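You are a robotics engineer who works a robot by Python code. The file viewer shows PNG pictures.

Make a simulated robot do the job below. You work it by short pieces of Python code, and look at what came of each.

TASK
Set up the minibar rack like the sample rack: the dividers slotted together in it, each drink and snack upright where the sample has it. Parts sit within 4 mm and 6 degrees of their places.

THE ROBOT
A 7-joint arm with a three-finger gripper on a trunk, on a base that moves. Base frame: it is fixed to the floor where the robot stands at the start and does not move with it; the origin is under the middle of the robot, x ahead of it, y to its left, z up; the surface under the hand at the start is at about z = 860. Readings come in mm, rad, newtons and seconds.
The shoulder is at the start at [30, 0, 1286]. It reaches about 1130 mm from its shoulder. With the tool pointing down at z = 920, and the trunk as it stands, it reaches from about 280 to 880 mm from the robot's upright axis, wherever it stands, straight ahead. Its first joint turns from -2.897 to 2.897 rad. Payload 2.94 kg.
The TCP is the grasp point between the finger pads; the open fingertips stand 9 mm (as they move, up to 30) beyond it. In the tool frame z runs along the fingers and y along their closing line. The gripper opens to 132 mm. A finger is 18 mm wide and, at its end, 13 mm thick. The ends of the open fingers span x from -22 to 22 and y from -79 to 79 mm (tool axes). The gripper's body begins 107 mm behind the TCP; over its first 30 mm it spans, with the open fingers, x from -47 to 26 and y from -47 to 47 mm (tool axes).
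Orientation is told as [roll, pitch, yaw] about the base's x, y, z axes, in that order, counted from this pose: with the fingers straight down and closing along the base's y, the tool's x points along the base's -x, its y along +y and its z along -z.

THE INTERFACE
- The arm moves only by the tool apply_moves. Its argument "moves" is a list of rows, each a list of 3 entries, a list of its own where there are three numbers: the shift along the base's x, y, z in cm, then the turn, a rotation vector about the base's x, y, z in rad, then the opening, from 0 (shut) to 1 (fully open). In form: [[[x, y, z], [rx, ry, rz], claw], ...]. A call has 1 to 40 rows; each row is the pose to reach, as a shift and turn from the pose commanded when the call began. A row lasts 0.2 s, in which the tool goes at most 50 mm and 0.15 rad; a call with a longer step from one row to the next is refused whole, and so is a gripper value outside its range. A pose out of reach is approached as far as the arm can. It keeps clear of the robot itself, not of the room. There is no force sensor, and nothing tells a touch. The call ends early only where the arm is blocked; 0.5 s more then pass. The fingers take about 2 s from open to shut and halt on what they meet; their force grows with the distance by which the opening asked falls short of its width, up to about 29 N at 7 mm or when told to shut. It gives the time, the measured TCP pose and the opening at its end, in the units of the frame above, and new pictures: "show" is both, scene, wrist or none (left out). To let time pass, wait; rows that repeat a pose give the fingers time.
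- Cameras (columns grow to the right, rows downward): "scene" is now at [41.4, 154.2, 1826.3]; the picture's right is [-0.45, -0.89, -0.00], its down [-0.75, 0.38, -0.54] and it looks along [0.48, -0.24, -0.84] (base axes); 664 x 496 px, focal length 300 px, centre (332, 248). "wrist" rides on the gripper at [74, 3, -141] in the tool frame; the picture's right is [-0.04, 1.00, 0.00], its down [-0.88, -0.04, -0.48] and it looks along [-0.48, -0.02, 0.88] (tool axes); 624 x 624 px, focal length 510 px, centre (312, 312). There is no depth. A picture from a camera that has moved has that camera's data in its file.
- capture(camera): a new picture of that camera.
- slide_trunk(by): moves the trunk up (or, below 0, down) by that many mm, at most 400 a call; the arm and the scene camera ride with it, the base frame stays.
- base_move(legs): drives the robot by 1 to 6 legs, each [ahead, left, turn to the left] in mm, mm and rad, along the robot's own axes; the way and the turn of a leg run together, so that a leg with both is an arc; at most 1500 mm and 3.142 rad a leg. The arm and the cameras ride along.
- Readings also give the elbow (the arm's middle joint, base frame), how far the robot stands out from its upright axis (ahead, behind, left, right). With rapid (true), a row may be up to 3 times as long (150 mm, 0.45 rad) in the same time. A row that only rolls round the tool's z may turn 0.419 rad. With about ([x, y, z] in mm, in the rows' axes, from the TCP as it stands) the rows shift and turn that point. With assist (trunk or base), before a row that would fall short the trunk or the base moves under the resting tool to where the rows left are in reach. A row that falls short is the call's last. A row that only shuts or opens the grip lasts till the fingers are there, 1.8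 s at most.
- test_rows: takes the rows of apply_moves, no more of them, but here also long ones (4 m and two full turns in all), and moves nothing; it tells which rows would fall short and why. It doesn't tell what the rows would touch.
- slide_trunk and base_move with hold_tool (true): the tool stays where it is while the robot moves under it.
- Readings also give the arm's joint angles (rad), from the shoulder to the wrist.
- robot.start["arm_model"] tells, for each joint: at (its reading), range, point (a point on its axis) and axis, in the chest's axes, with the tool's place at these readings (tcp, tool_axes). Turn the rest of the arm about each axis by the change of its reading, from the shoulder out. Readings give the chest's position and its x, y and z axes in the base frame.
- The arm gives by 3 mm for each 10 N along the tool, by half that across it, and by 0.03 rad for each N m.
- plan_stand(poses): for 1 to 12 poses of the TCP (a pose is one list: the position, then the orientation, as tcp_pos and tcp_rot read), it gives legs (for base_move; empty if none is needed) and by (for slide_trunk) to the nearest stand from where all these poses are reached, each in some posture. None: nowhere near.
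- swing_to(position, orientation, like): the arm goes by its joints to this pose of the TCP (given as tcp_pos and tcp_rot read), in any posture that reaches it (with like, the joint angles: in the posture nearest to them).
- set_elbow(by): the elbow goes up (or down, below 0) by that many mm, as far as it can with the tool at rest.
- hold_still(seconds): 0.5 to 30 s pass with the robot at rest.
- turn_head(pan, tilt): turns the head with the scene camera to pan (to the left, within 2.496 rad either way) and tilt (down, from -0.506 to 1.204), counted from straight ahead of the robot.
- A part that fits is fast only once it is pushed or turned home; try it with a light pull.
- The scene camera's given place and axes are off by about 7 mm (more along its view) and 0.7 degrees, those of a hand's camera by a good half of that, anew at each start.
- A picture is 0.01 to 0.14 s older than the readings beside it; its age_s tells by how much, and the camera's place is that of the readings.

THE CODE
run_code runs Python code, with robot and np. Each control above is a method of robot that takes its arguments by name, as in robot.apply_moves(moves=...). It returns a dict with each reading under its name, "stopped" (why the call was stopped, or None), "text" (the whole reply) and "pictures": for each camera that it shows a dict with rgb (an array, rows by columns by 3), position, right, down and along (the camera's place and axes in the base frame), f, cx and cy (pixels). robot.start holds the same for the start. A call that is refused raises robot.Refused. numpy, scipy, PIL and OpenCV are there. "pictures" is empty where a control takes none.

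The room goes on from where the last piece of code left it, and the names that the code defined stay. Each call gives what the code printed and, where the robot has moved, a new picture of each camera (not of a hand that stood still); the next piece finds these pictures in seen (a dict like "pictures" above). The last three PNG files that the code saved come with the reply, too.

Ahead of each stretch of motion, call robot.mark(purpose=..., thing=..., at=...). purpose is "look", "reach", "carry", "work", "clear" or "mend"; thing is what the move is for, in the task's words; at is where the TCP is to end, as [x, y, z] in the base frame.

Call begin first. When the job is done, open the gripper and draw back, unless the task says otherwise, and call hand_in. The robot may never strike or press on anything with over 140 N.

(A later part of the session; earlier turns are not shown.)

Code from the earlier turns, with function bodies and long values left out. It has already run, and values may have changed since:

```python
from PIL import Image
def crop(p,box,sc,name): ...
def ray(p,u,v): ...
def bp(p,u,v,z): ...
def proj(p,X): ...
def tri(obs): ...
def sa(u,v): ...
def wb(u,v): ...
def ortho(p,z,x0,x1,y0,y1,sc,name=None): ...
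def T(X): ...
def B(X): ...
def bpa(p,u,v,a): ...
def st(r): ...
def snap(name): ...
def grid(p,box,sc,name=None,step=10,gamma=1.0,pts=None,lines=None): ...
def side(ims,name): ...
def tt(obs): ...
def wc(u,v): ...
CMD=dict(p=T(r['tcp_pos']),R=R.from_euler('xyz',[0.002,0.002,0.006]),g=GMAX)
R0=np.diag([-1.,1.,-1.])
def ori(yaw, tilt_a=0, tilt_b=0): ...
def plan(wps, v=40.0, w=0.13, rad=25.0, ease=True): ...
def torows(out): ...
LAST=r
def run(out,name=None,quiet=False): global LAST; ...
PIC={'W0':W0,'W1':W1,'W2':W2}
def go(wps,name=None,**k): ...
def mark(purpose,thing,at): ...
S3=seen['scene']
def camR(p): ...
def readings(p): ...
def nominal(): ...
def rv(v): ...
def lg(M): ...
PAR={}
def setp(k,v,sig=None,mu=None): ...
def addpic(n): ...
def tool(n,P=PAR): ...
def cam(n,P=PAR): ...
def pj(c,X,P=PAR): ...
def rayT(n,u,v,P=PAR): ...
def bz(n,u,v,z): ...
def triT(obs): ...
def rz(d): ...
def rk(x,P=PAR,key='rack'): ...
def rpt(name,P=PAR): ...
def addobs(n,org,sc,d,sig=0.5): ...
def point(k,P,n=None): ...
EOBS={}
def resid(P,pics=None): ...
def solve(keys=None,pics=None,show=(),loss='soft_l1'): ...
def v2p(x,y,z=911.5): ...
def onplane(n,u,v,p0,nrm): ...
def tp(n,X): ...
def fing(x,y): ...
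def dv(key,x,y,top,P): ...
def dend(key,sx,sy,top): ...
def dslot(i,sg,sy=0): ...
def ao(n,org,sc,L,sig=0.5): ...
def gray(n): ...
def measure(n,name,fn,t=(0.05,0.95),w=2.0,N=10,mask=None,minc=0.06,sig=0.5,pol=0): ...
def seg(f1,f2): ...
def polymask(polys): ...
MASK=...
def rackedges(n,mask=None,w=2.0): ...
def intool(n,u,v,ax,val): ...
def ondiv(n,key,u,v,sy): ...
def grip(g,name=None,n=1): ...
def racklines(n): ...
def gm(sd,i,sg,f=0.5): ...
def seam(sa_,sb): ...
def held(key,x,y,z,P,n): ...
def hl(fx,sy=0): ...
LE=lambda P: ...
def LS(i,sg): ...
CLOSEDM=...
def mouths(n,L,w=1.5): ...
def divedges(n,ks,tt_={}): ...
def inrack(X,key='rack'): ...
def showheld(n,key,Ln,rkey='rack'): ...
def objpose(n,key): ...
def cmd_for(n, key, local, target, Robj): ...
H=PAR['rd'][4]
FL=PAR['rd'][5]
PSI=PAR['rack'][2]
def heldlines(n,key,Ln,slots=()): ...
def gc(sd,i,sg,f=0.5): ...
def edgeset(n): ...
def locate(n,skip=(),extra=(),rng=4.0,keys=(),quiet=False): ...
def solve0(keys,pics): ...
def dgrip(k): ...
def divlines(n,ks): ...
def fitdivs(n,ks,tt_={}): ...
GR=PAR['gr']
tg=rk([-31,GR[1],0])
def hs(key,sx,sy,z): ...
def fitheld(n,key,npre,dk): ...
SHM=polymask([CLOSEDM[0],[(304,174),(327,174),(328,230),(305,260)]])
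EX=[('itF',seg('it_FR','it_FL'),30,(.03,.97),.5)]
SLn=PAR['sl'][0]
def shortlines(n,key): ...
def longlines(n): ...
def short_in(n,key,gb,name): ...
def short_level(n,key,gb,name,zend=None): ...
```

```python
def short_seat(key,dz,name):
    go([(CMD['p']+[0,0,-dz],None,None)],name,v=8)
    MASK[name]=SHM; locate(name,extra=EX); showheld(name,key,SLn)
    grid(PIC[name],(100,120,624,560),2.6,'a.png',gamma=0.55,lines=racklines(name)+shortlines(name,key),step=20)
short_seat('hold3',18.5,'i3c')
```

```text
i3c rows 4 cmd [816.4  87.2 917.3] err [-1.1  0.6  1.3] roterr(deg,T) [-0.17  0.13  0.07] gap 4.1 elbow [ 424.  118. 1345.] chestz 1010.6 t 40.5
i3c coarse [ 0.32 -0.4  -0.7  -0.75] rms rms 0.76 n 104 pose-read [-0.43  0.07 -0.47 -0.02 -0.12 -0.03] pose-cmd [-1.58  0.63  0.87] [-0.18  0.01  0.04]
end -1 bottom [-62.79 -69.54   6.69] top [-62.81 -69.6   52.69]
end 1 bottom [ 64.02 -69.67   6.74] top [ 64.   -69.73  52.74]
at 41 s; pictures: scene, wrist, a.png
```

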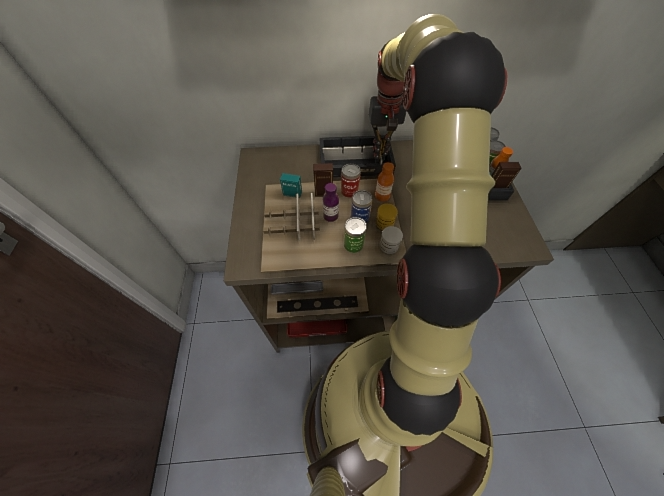

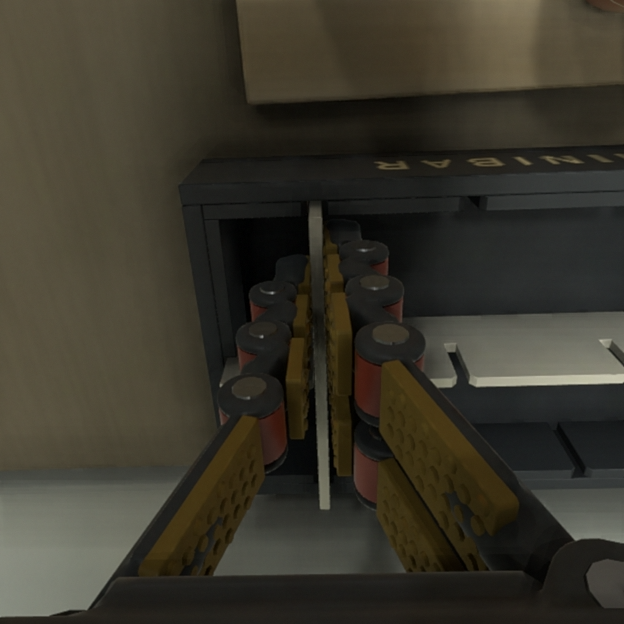

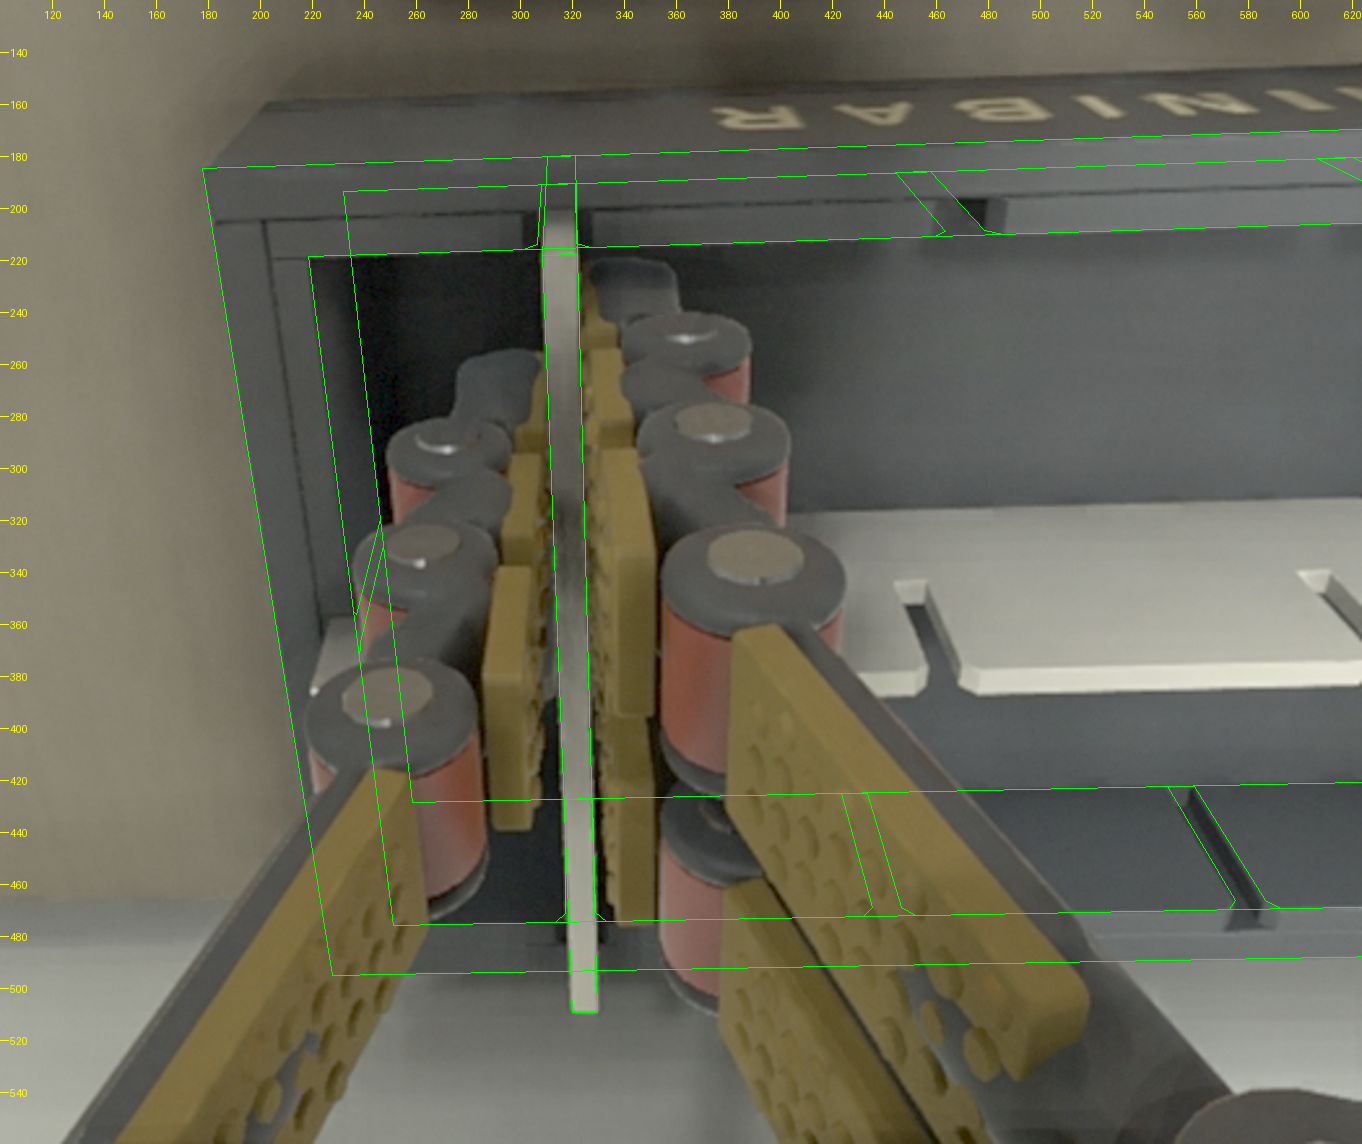

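```python
mark('clear','first short divider',[816,87,1000])
grip(14)
g=dgrip('d2'); print(g)
mark('reach','second short divider',[g[0],g[1],919])
go([([816.4,87.2,1028],None,None),([g[0]+25,g[1]-6,1030],0.5,None),([g[0]+1.5,g[1]-1.5,968],0.5,18)],'h2',rad=45)
fitdivs('h2',('d1','d2'),{'d1':(.03,.3)})
grid(PIC['h2'],(60,130,460,500),3,'a.png',gamma=0.8,lines=divlines('h2',('d1','d2')),step=20)
print(tool('h2')[0]-g)
```

```text
rows 1 cmd [816.4  87.2 917.3] err [-0.3  2.   1. ] roterr(deg,T) [-0.22  0.19  0.07] gap 13.8 elbow [ 425.  119. 1345.] chestz 1010.6 t 41.5
[573.484 342.292 912.022]
h2 rows 14 cmd [575.  340.8 968. ] err [-2.2 -0.3 -3.1] roterr(deg,T) [ 0.17 -0.17 -0.03] gap 18.0 elbow [ 232.  186. 1430.] chestz 1010.8 t 45.4
h2 rms 0.37 n 106 pose-cmd [-1.78 -0.23 -2.59] [ 0.08 -0.17 -0.02]
[-0.277 -1.731 53.389]
at 45 s; pictures: scene, wrist, a.png
```

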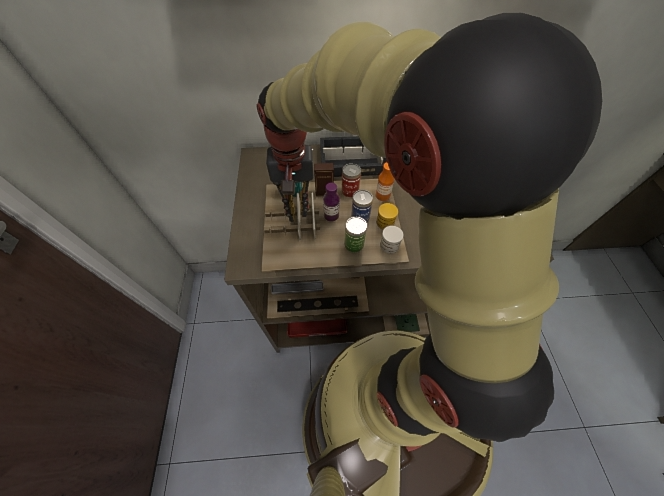

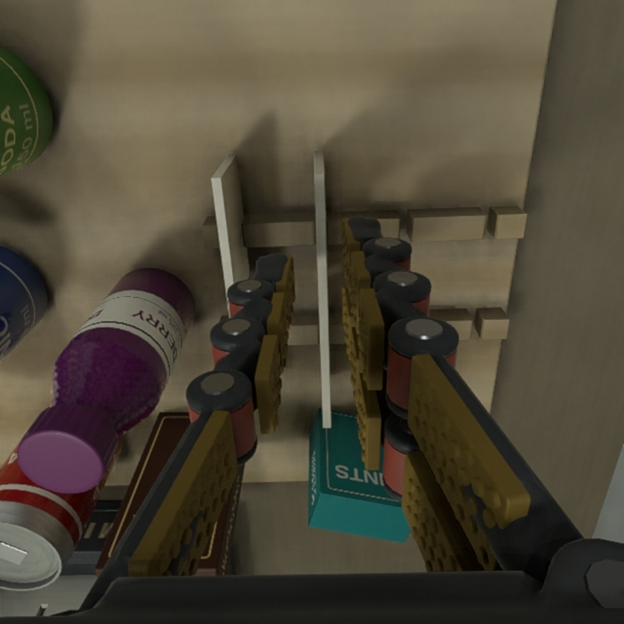

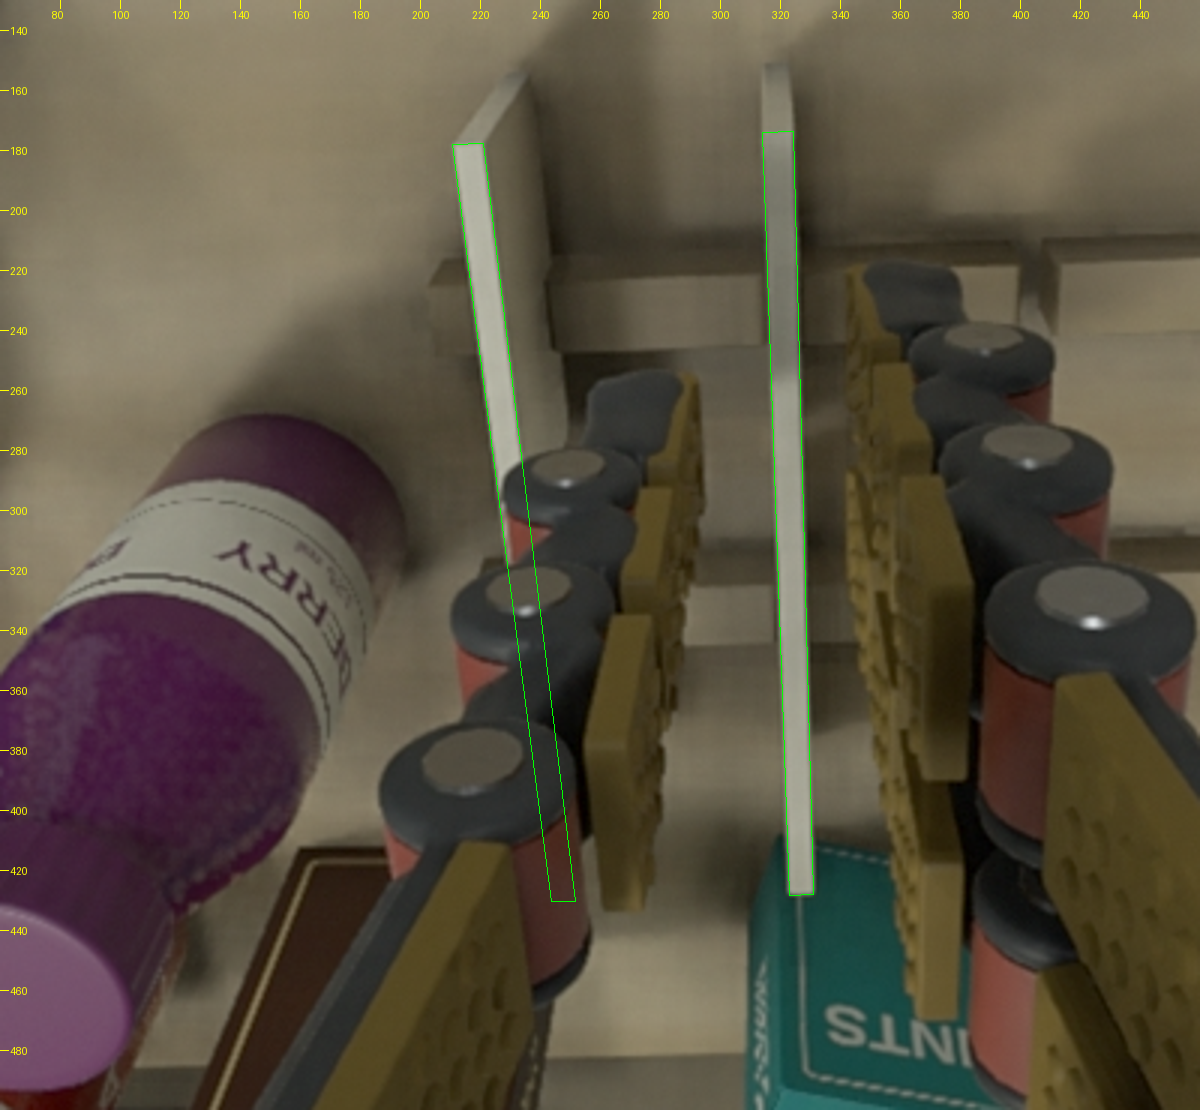

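```python
go([([574.5,342.2,920],0.5,16)],'g2a',v=25)
grip(0,'g2b')
tg=rk([-32,GR[2],0]); print(tg)
mark('carry','second short divider',[tg[0],tg[1],919])
go([([574.5,342.2,1005],None,None),([780,338,1005],None,None),([817,240,995],PSI,None),([tg[0]+2,tg[1]+0.5,974],PSI,None)],'c2',rad=45)
fitdivs('g2a',('d1','d2'),{'d1':(.03,.2)})
addpic('c2'); fitheld('c2','hold2','g2a','d2')
MASK['c2']=SHM; locate('c2',extra=EX); showheld('c2','hold2',SLn)
grid(PIC['c2'],(40,100,624,560),2.5,'a.png',gamma=0.55,lines=racklines('c2')+shortlines('c2','hold2'),step=20)
```

```text
g2a rows 3 cmd [574.5 342.2 920. ] err [-0.8  1.6  0. ] roterr(deg,T) [-0.4   0.17 -0.09] gap 16.2 elbow [ 259.  194. 1421.] chestz 1010.8 t 46.8
g2b rows 1 cmd [574.5 342.2 920. ] err [-1.6  0.5 -0.2] roterr(deg,T) [-0.23  0.4  -0.09] gap 3.7 elbow [ 259.  194. 1421.] chestz 1010.8 t 47.5
[815.626 139.37  860.591]
c2 rows 14 cmd [817.6 139.9 974. ] err [-0.   0.7  1. ] roterr(deg,T) [-0.17  0.   -0.03] gap 3.7 elbow [ 412.  142. 1360.] chestz 1010.7 t 51.5
g2a rms 0.65 n 98 pose-cmd [-0.94  2.43 -1.02] [-0.38  0.19 -0.05]
before grip [-30.92  -2.23   6.87  -0.38  -0.19  -0.12]
hold2 rms 0.45 n 96 [-31.82   0.11   6.55   0.27  -0.29   0.1 ]
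c2 coarse [ 0.33 -0.7  -0.7  -0.75] rms rms 0.55 n 198 pose-read [-0.51  0.08  0.27  0.02 -0.02 -0.01] pose-cmd [-0.53  0.77  1.27] [-0.15 -0.02 -0.04]
end -1 bottom [-61.86 -16.9   61.79] top [-62.11 -16.56 107.79]
end 1 bottom [ 64.94 -17.2   62.49] top [ 64.69 -16.86 108.49]
at 51 s; pictures: scene, wrist, a.png
```

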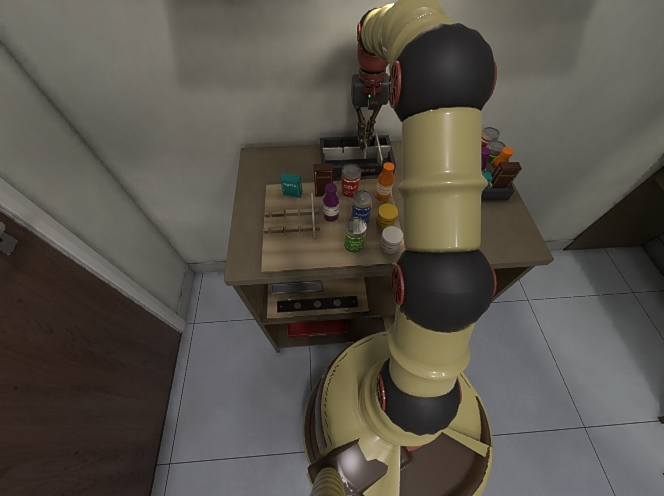

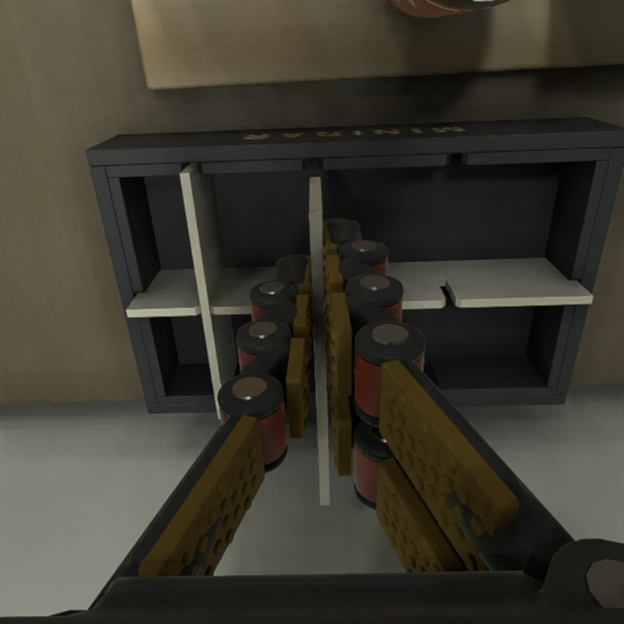

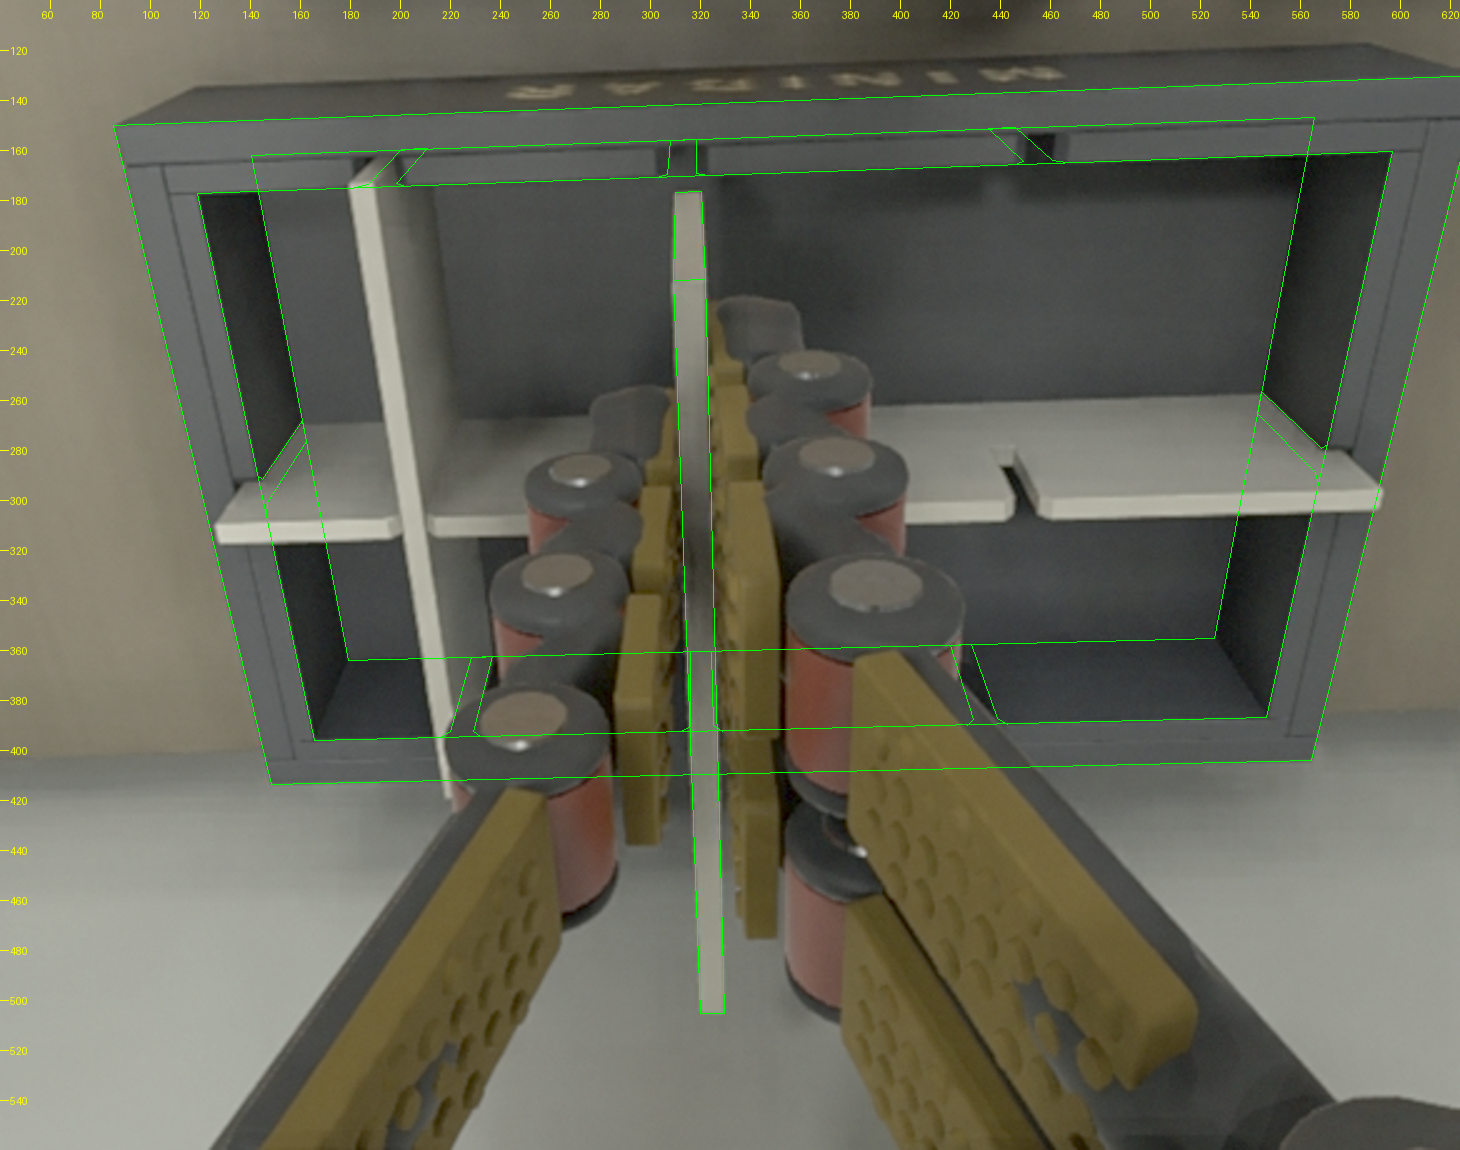

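```python
mark('work','second short divider',[tg[0],tg[1],919])
short_in('c2','hold2',-18.0,'i2a')
```

```text
i2a rows 4 cmd [815.6 138.5 948.2] err [-2.1  0.2  0.7] roterr(deg,T) [-0.13 -0.02  0.06] gap 3.7 elbow [ 406.  139. 1358.] chestz 1010.7 t 52.5
i2a coarse [ 0.32 -0.1  -0.4   0.  ] rms rms 0.52 n 154 pose-read [ 0.35  0.15  0.4   0.09 -0.06  0.13] pose-cmd [-1.76  0.36  1.05] [-0.04 -0.08  0.19]
end -1 bottom [-63.18 -18.44  34.74] top [-65.07 -18.54  80.7 ]
end 1 bottom [ 63.52 -17.93  39.94] top [ 61.63 -18.03  85.9 ]
at 53 s; pictures: scene, wrist, a.png
```

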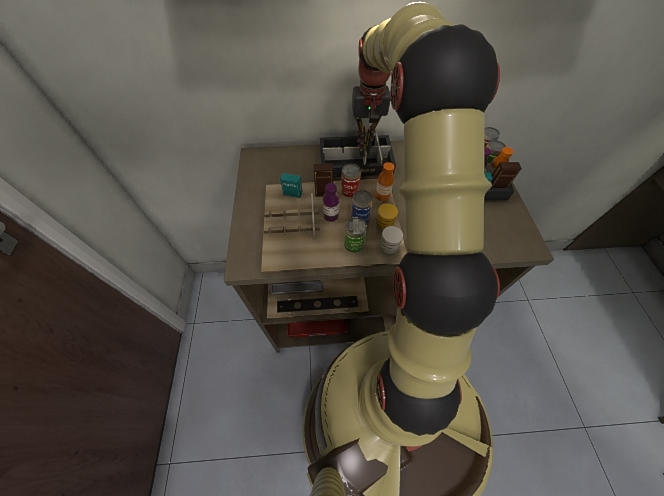

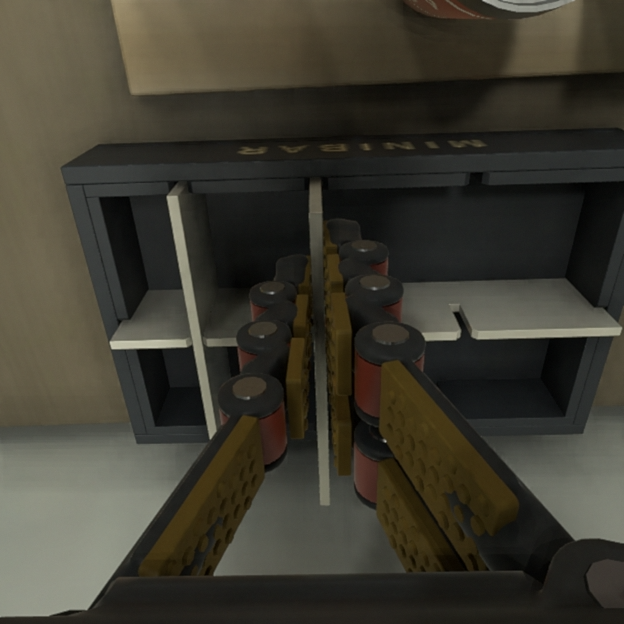

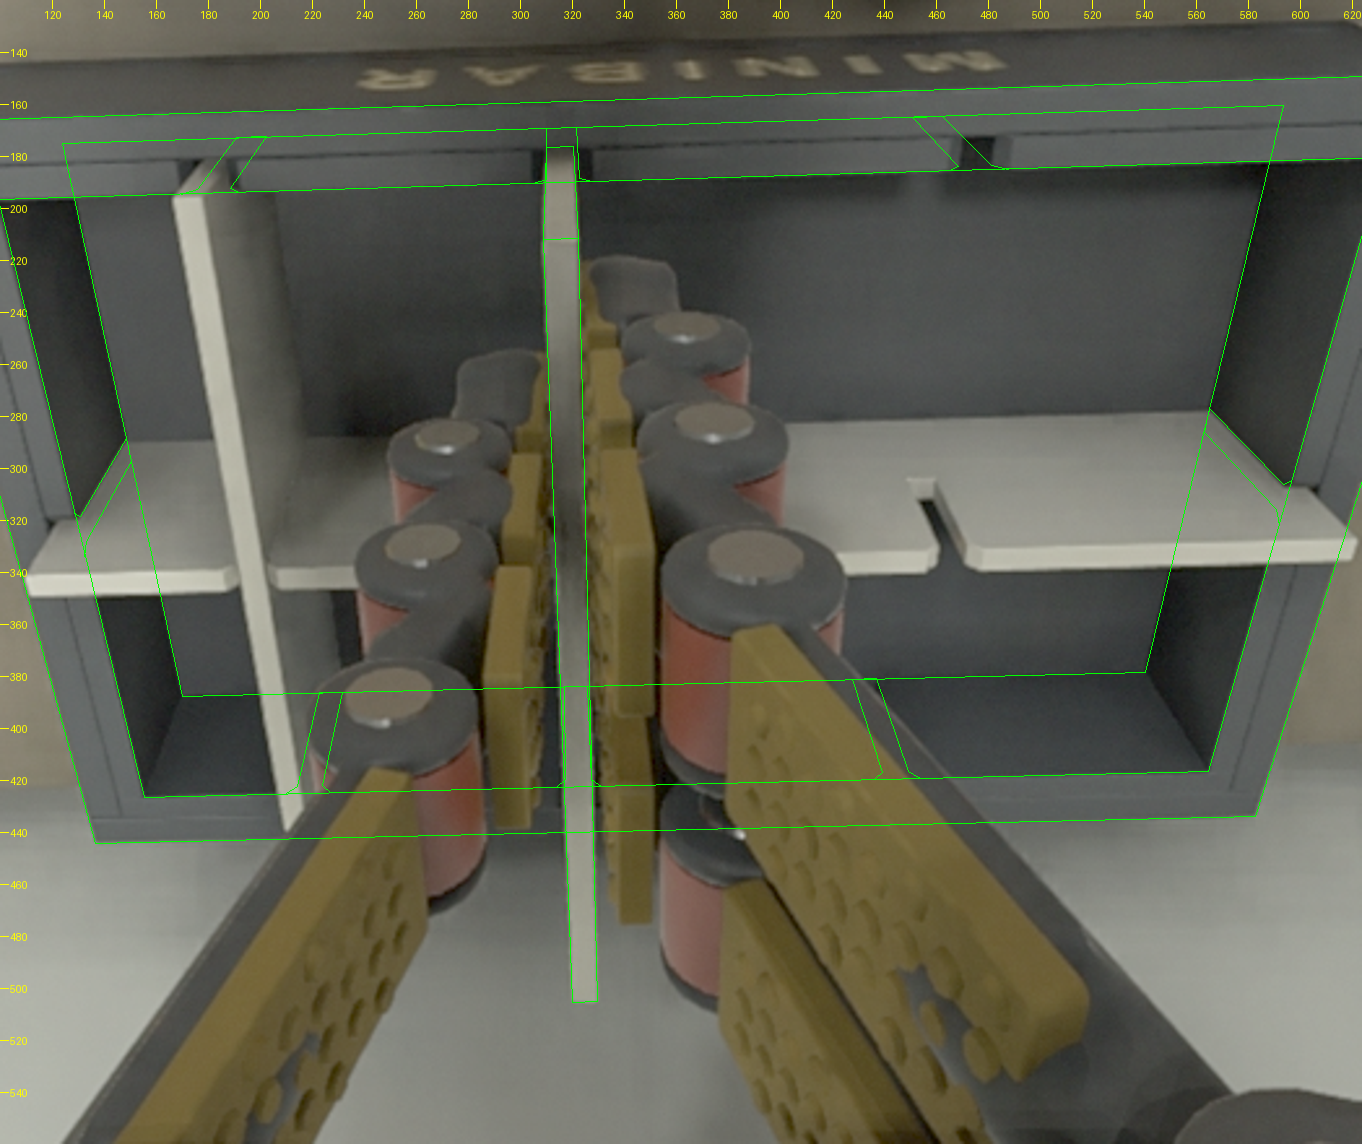

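```python
def short_level(n,key,gb,name,a0=-63.3):
    c=[-SLn/2,0,-46]
    W=[cmd_for(n,key,c,rk([a,gb,z]),rz(PSI)@rv([0,-tl,0])) for a,z,tl in((a0,H-4.2,1.3),(a0,H-6,0),(a0+.1,H-10,0),(a0+.1,H-15,0))]
    run([(p,o,0) for p,o in W],name)
    MASK[name]=SHM; locate(name,extra=EX); showheld(name,key,SLn)
    # has the divider moved in the grip?
    e=[]
    for nm,sx in(('hn',-1),('hf',1)):
        fn=seg(hs(key,sx,-1,0),hs(key,sx,1,0)); k=measure(name,nm,fn,t=(.2,.8),sig=.25,w=2.5,minc=.03)
        e.append(float(EOBS[(name,nm)][1][:,1].mean()-pj(cam(name),np.array(fn(PAR,name)))[:,1].mean()) if k else 99)
    z=[inrack(held(key,sx*SLn/2,0,-46,PAR,name))[2] for sx in(-1,1)]
    print('shift in grip (px)',np.round(e,2)); 
    return abs(e[1])<1.2 and max(z)<H-12.5,float(np.mean(z))
ok,z=short_level('i2a','hold2',-18.1,'i2b')
if ok: short_seat('hold2',z-7.0+1.0,'i2c')
```

```text
i2b rows 4 cmd [817.8 138.8 935.5] err [-2.1  0.8 -1.7] roterr(deg,T) [-0.31 -0.25 -0.05] gap 3.7 elbow [ 420.  141. 1350.] chestz 1010.7 t 53.8
i2b coarse [ 0.34 -0.1  -0.7   0.75] rms rms 0.66 n 147 pose-read [-0.2  -0.34  0.55  0.02 -0.02  0.13] pose-cmd [-2.34  0.42 -1.19] [-0.29 -0.27  0.08]
end -1 bottom [-63.6  -18.21  20.93] top [-63.76 -18.01  66.93]
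end 1 bottom [ 63.2  -18.45  21.37] top [ 63.04 -18.24  67.37]
shift in grip (px) [1.27 0.  ]
i2c rows 3 cmd [817.8 138.8 920.4] err [-1.3  0.5  0.4] roterr(deg,T) [-0.31 -0.13 -0.05] gap 3.7 elbow [ 425.  139. 1344.] chestz 1010.7 t 54.8
i2c coarse [ 0.34 -0.4  -0.7  -0.75] rms rms 0.75 n 142 pose-read [-0.12 -0.22 -0.24  0.06 -0.07  0.17] pose-cmd [-1.39  0.25  0.18] [-0.24 -0.21  0.12]
end -1 bottom [-62.71 -18.35   7.18] top [-62.82 -18.19  53.18]
end 1 bottom [ 64.09 -18.52   7.48] top [ 63.98 -18.35  53.48]
at 55 s; pictures: scene, wrist, a.png
```

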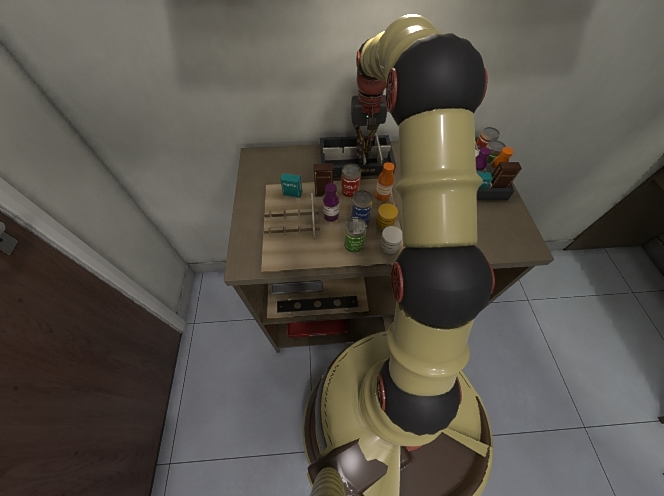

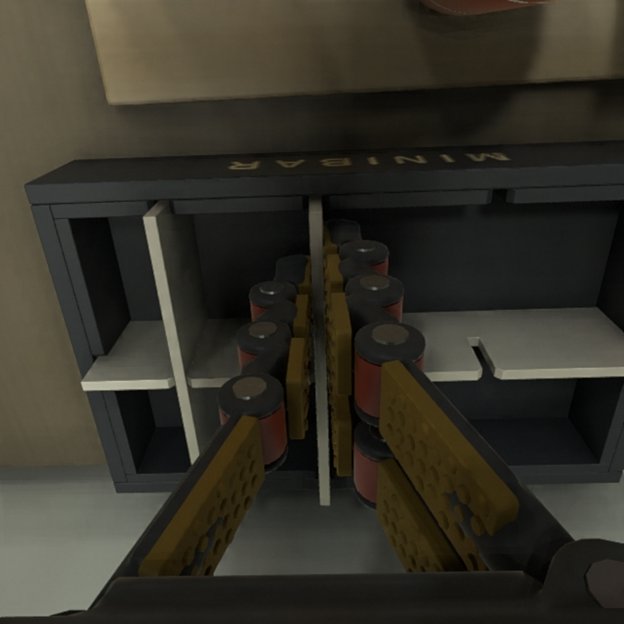

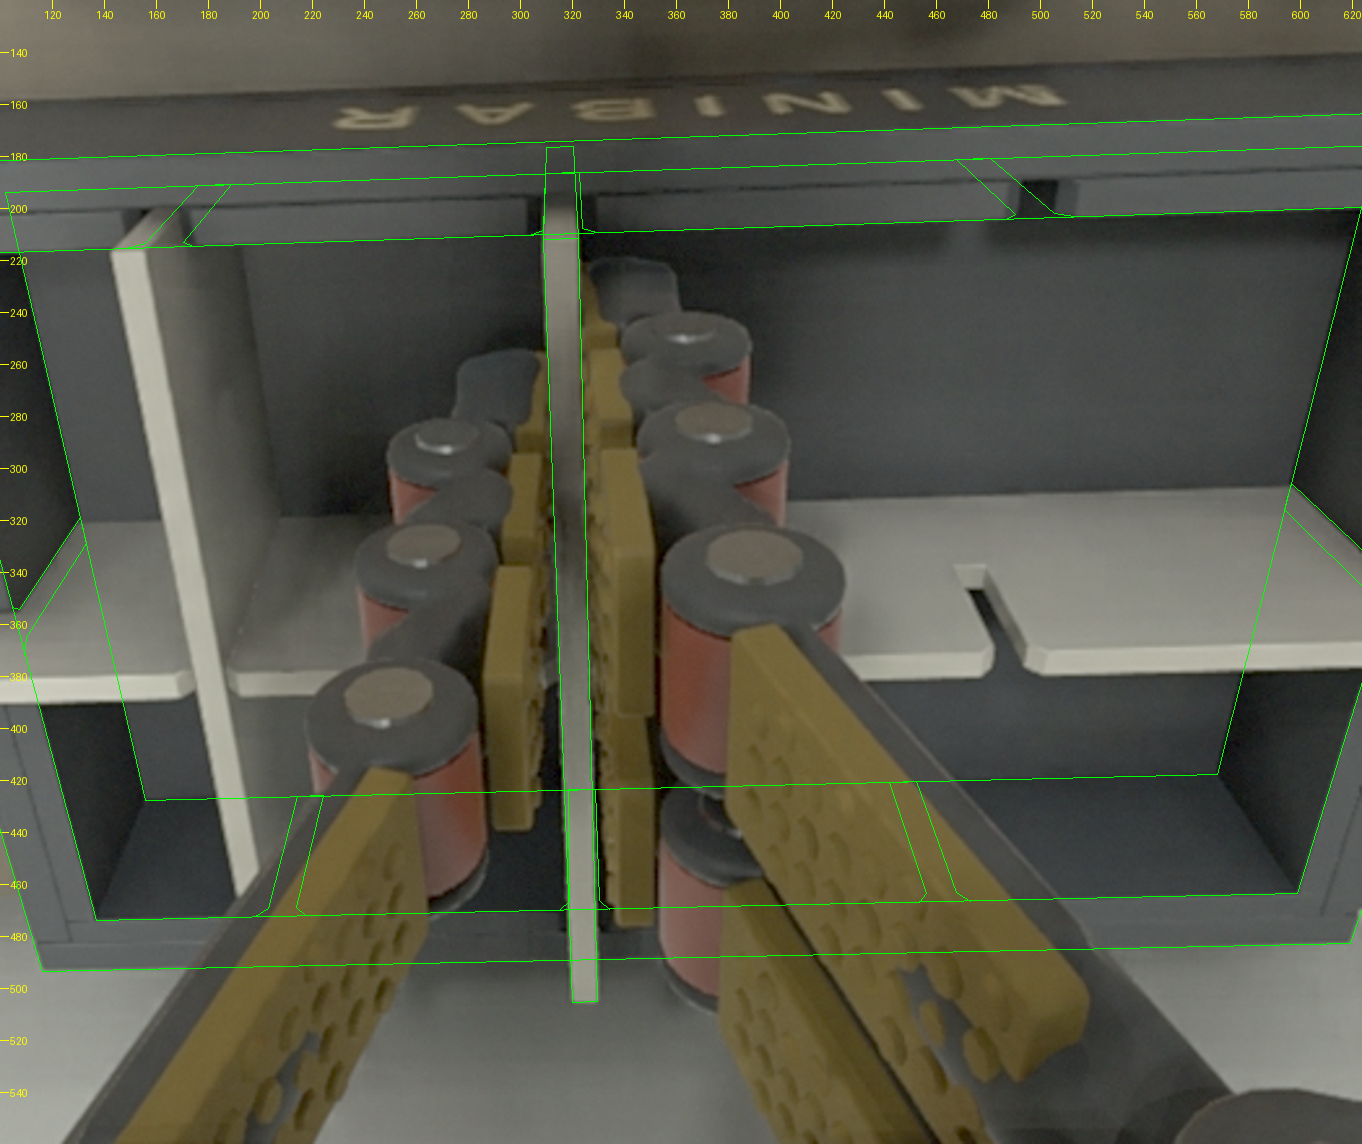

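```python
mark('clear','second short divider',[817,139,1000])
grip(14)
g=dgrip('d1'); print(g)
mark('reach','third short divider',[g[0],g[1],919])
go([([817.8,138.8,1030],None,None),([g[0]+5,g[1]+2,1032],0.5,None),([g[0]+1.5,g[1]-0.8,968],0.5,17)],'h1d',rad=35)
fitdivs('h1d',('d1',))
print(tool('h1d')[0]-g)
```

```text
rows 1 cmd [817.8 138.8 920.4] err [-0.3  0.9  0.5] roterr(deg,T) [-0.19 -0.14 -0.05] gap 14.3 elbow [ 428.  141. 1342.] chestz 1010.7 t 55.6
[573.955 302.317 912.022]
h1d rows 13 cmd [575.5 301.5 968. ] err [-1.2 -0.8 -0.3] roterr(deg,T) [-0.29 -0.06  0.03] gap 16.7 elbow [ 227.  174. 1430.] chestz 1011.2 t 59.5
h1d rms 0.44 n 86 pose-cmd [-0.63 -0.25 -0.99] [-0.29  0.1   0.05]
[ 0.875 -1.048 54.992]
at 60 s; pictures: scene, wrist
```

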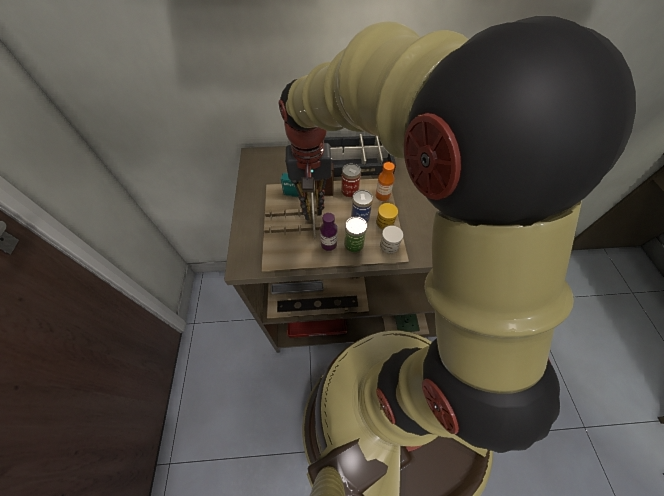

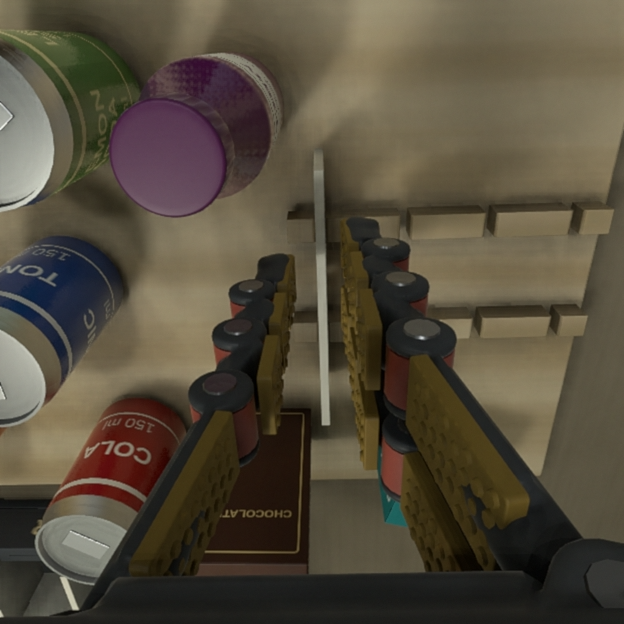

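```python
a1=snap('chk'); S4=robot.capture(camera='scene')['pictures']['scene']
print('change since last picture',np.abs(a1['rgb'].astype(int)-PIC['h1d']['rgb']).mean())
print('cap now',bz('h1d',167.5,157.5,983.2))
side([grid(S3,(250,140,420,280),4.4,step=20),grid(S4,(250,140,420,280),4.4,step=20)],'a.png')
Image.fromarray(a1['rgb']).save('b.png')
print(LAST['text'])
```

```text
change since last picture 3.1551482371794872
cap now [521.544 265.128 983.2  ]
time_s: 59.5
tcp_pos: [645.4, 60.3, 967.7]
tcp_rot: [-0.005, -0.001, -0.38]
finger_gap: 16.7
joint angles: [0.04, -0.098, 0.44, 1.813, -0.003, 0.984, 0.347]
elbow: [275.8, 74.6, 1429.7]
joints allow a turn about the tool's z of: [2.618, -3.316]
trunk travel left (down, up): [-76.0, 464.0]
robot x, y, heading: [153.0, 80.6, -0.001]
stands out: [544.0, 296.0, 274.0, 270.0]
chest position: [157.2, 76.8, 1011.2]
chest axes: [[1.0, 0.0057, -0.0033], [-0.0057, 1.0, -0.0008], [0.0033, 0.0008, 1.0]]
head pan, tilt: [-0.463, 0.998]
at 60 s; pictures: a.png, b.png
```

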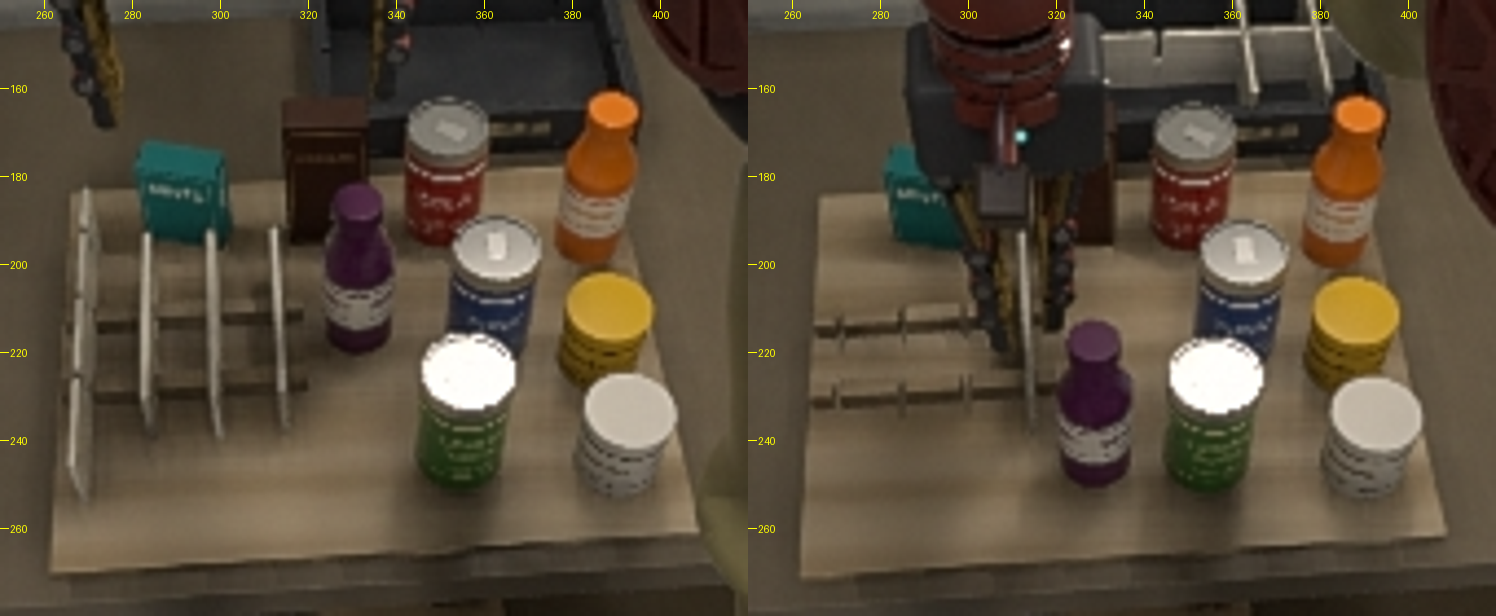

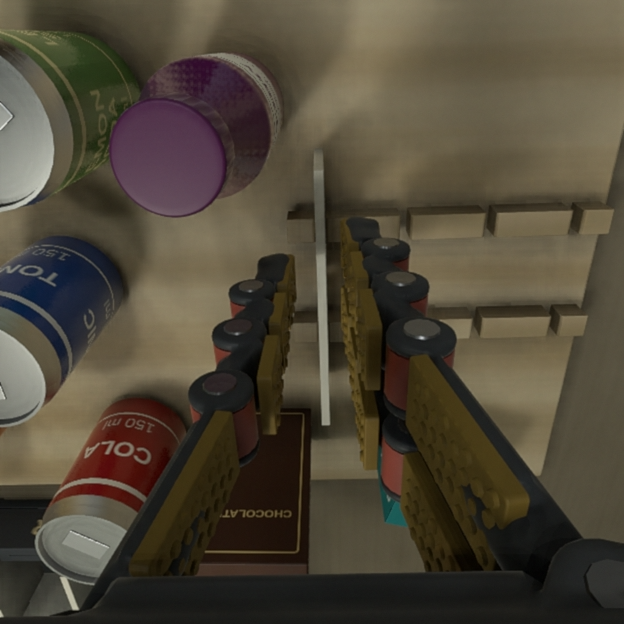

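```python
go([([574.5,301.7,920],0.5,16)],'g1da',v=25)
grip(0,'g1db')
tg=rk([-32,GR[3],0]); print(tg)
mark('carry','third short divider',[tg[0],tg[1],919])
go([([574.5,301.7,1045],None,None),([tg[0]-3,tg[1]+3,1042],PSI,None),([tg[0]+1.5,tg[1],974],PSI,None)],'c1d',rad=30)
fitdivs('g1da',('d1',))
addpic('c1d'); fitheld('c1d','hold1','g1da','d1')
MASK['c1d']=SHM; locate('c1d',extra=EX); showheld('c1d','hold1',SLn)
grid(PIC['c1d'],(0,100,584,560),2.5,'a.png',gamma=0.55,lines=racklines('c1d')+shortlines('c1d','hold1'),step=20)
```

```text
g1da rows 3 cmd [574.5 301.7 920. ] err [-0.   2.1 -0.2] roterr(deg,T) [-0.29 -0.06  0.03] gap 16.7 elbow [ 251.  181. 1421.] chestz 1011.2 t 60.6
g1db rows 1 cmd [574.5 301.7 920. ] err [ 0.7  0.6 -0.7] roterr(deg,T) [-0.52  0.17 -0.03] gap 4.0 elbow [ 251.  181. 1421.] chestz 1011.2 t 61.5
[815.949 200.351 860.591]
c1d rows 13 cmd [817.4 200.4 974. ] err [0.3 0.5 1.4] roterr(deg,T) [-0.17  0.23  0.37] gap 4.0 elbow [ 415.  167. 1354.] chestz 1011.7 t 65.2
g1da rms 0.52 n 83 pose-cmd [ 0.02  2.26 -0.53] [-0.32  0.05  0.03]
before grip [-30.42  -1.59   7.43  -0.32  -0.05  -0.01]
hold1 rms 0.57 n 96 [-29.69   0.06   7.89   0.2   -0.2    0.05]
c1d coarse [ 0.3  0.5 -0.4  0. ] rms rms 0.73 n 188 pose-read [ 0.92  0.36 -0.64 -0.11  0.03 -0.05] pose-cmd [1.23 0.84 0.76] [-0.28  0.26  0.32]
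end -1 bottom [-63.06  43.28  60.21] top [-63.02  43.66 106.21]
end 1 bottom [63.74 43.88 60.09] top [ 63.78  44.27 106.09]
at 65 s; pictures: scene, wrist, a.png
```

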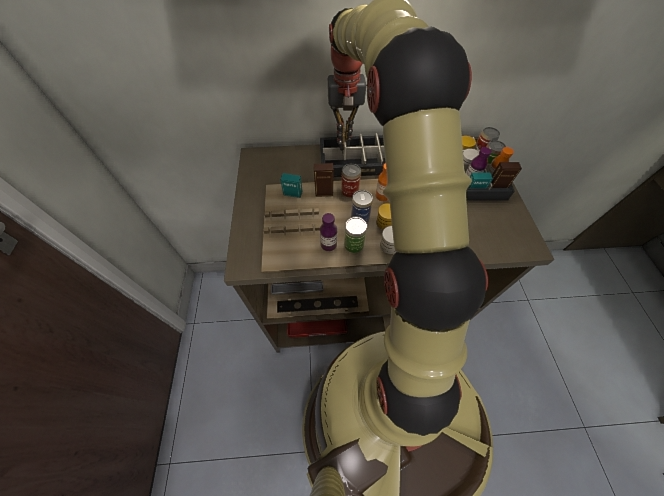

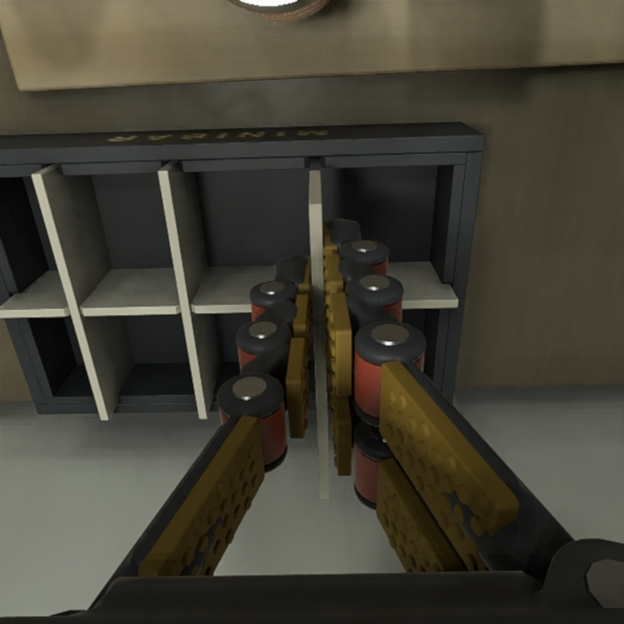

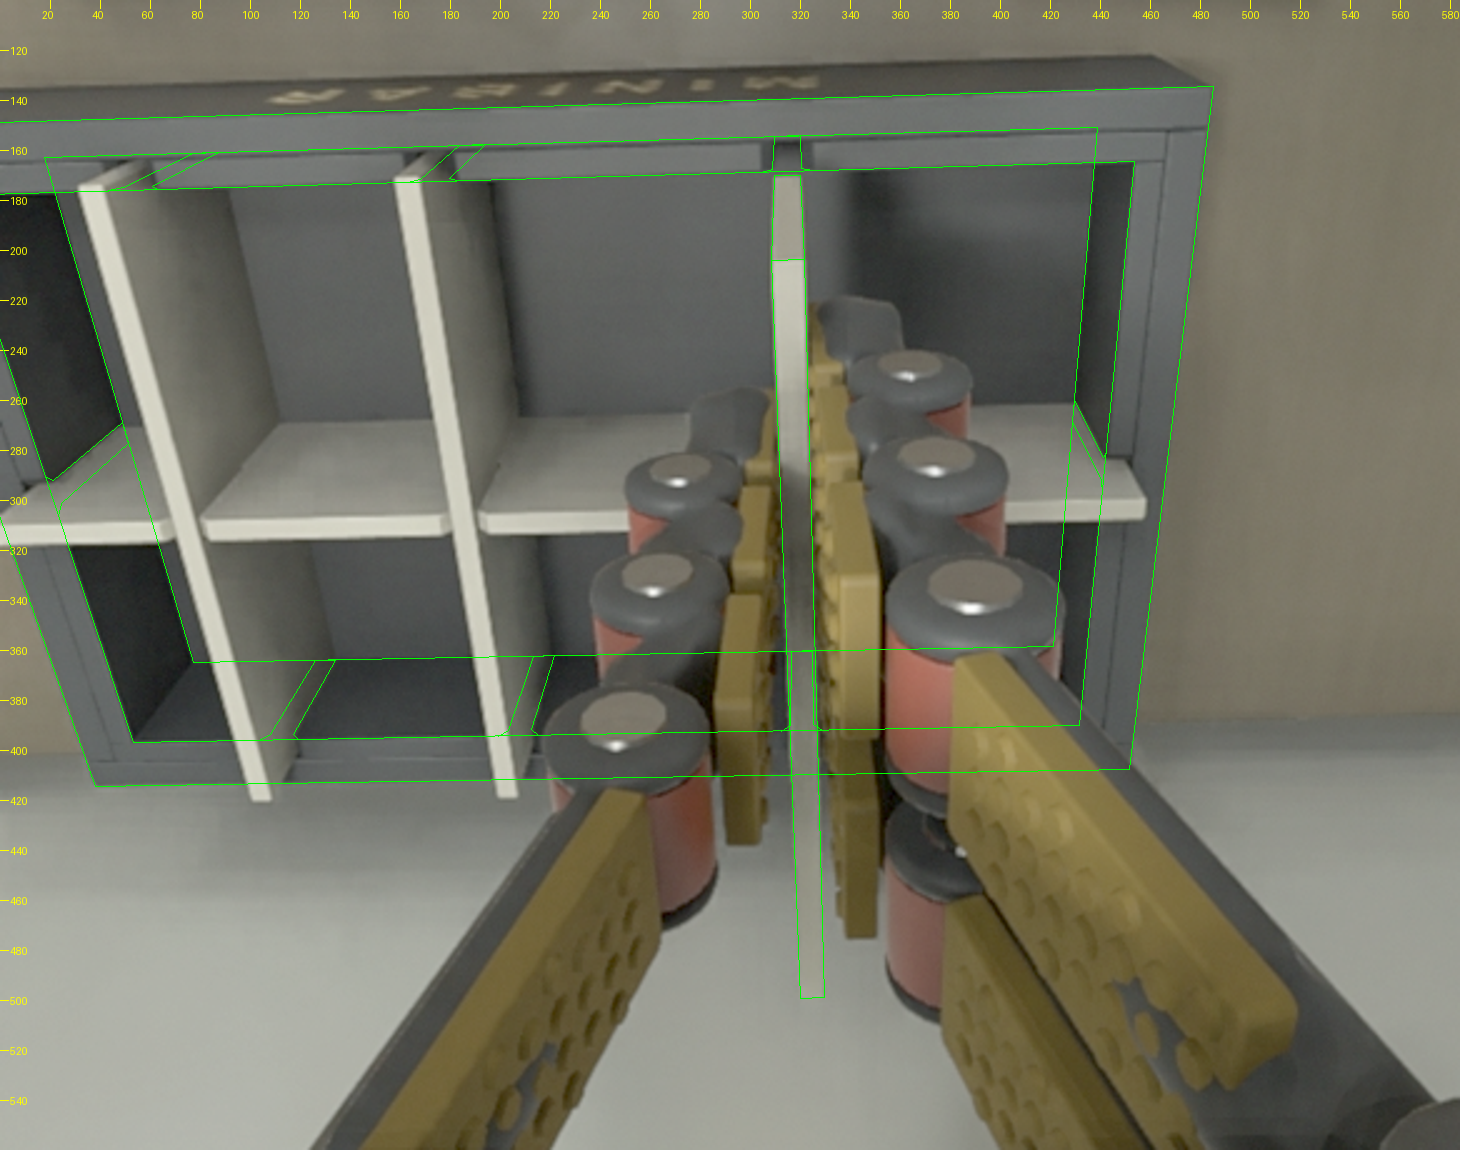

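```python
mark('work','third short divider',[tg[0],tg[1],921])
short_in('c1d','hold1',42.9,'i1da')
c=inrack(held('hold1',-SLn/2,0,-46,PAR,'i1da'))
if c[2]<H-1.8 and abs(c[1]-42.9)<1.3 and -64<c[0]<-60:
    ok,z=short_level('i1da','hold1',42.9,'i1db')
    if ok: short_seat('hold1',z-7.0+1.0,'i1dc')
```

```text
i1da rows 4 cmd [816.3 199.4 950.1] err [ 0.1  0.4 -0.4] roterr(deg,T) [-0.09  0.17  0.19] gap 4.0 elbow [ 409.  163. 1355.] chestz 1011.7 t 66.5
i1da coarse [ 0.31 -0.4  -0.4   0.  ] rms rms 0.73 n 145 pose-read [-0.1  -0.14 -0.96  0.03  0.05  0.02] pose-cmd [-0.03  0.3  -1.38] [-0.05  0.22  0.21]
end -1 bottom [-63.23  42.64  32.83] top [-65.1   42.46  78.79]
end 1 bottom [63.47 42.39 37.98] top [61.6  42.2  83.94]
i1db rows 4 cmd [818.5 199.9 939.3] err [-0.4  0.6  0.6] roterr(deg,T) [-0.19  0.02  0.13] gap 4.0 elbow [ 421.  162. 1347.] chestz 1011.7 t 67.7
i1db coarse [ 0.31 -0.7  -0.4  -0.75] rms rms 0.7 n 138 pose-read [-0.26  0.29 -0.9  -0.04 -0.03  0.1 ] pose-cmd [-0.68  0.92 -0.25] [-0.23 -0.    0.23]
end -1 bottom [-63.64  43.33  24.28] top [-63.82  43.48  70.28]
end 1 bottom [63.17 43.37 24.79] top [62.98 43.52 70.79]
shift in grip (px) [ 0.21 -0.06]
i1dc rows 4 cmd [818.5 199.9 920.7] err [-1.   0.7  0.2] roterr(deg,T) [-0.19  0.02  0.13] gap 4.0 elbow [ 427.  167. 1340.] chestz 1011.7 t 68.6
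i1dc coarse [ 0.3  0.2 -0.4  0. ] rms rms 0.54 n 125 pose-read [ 0.76  0.04  0.08 -0.02  0.04  0.08] pose-cmd [-0.24  0.75  0.26] [-0.21  0.06  0.22]
end -1 bottom [-63.26  43.2    6.29] top [-63.39  43.33  52.29]
end 1 bottom [63.54 43.21  6.66] top [63.41 43.34 52.66]
at 69 s; pictures: scene, wrist, a.png
```

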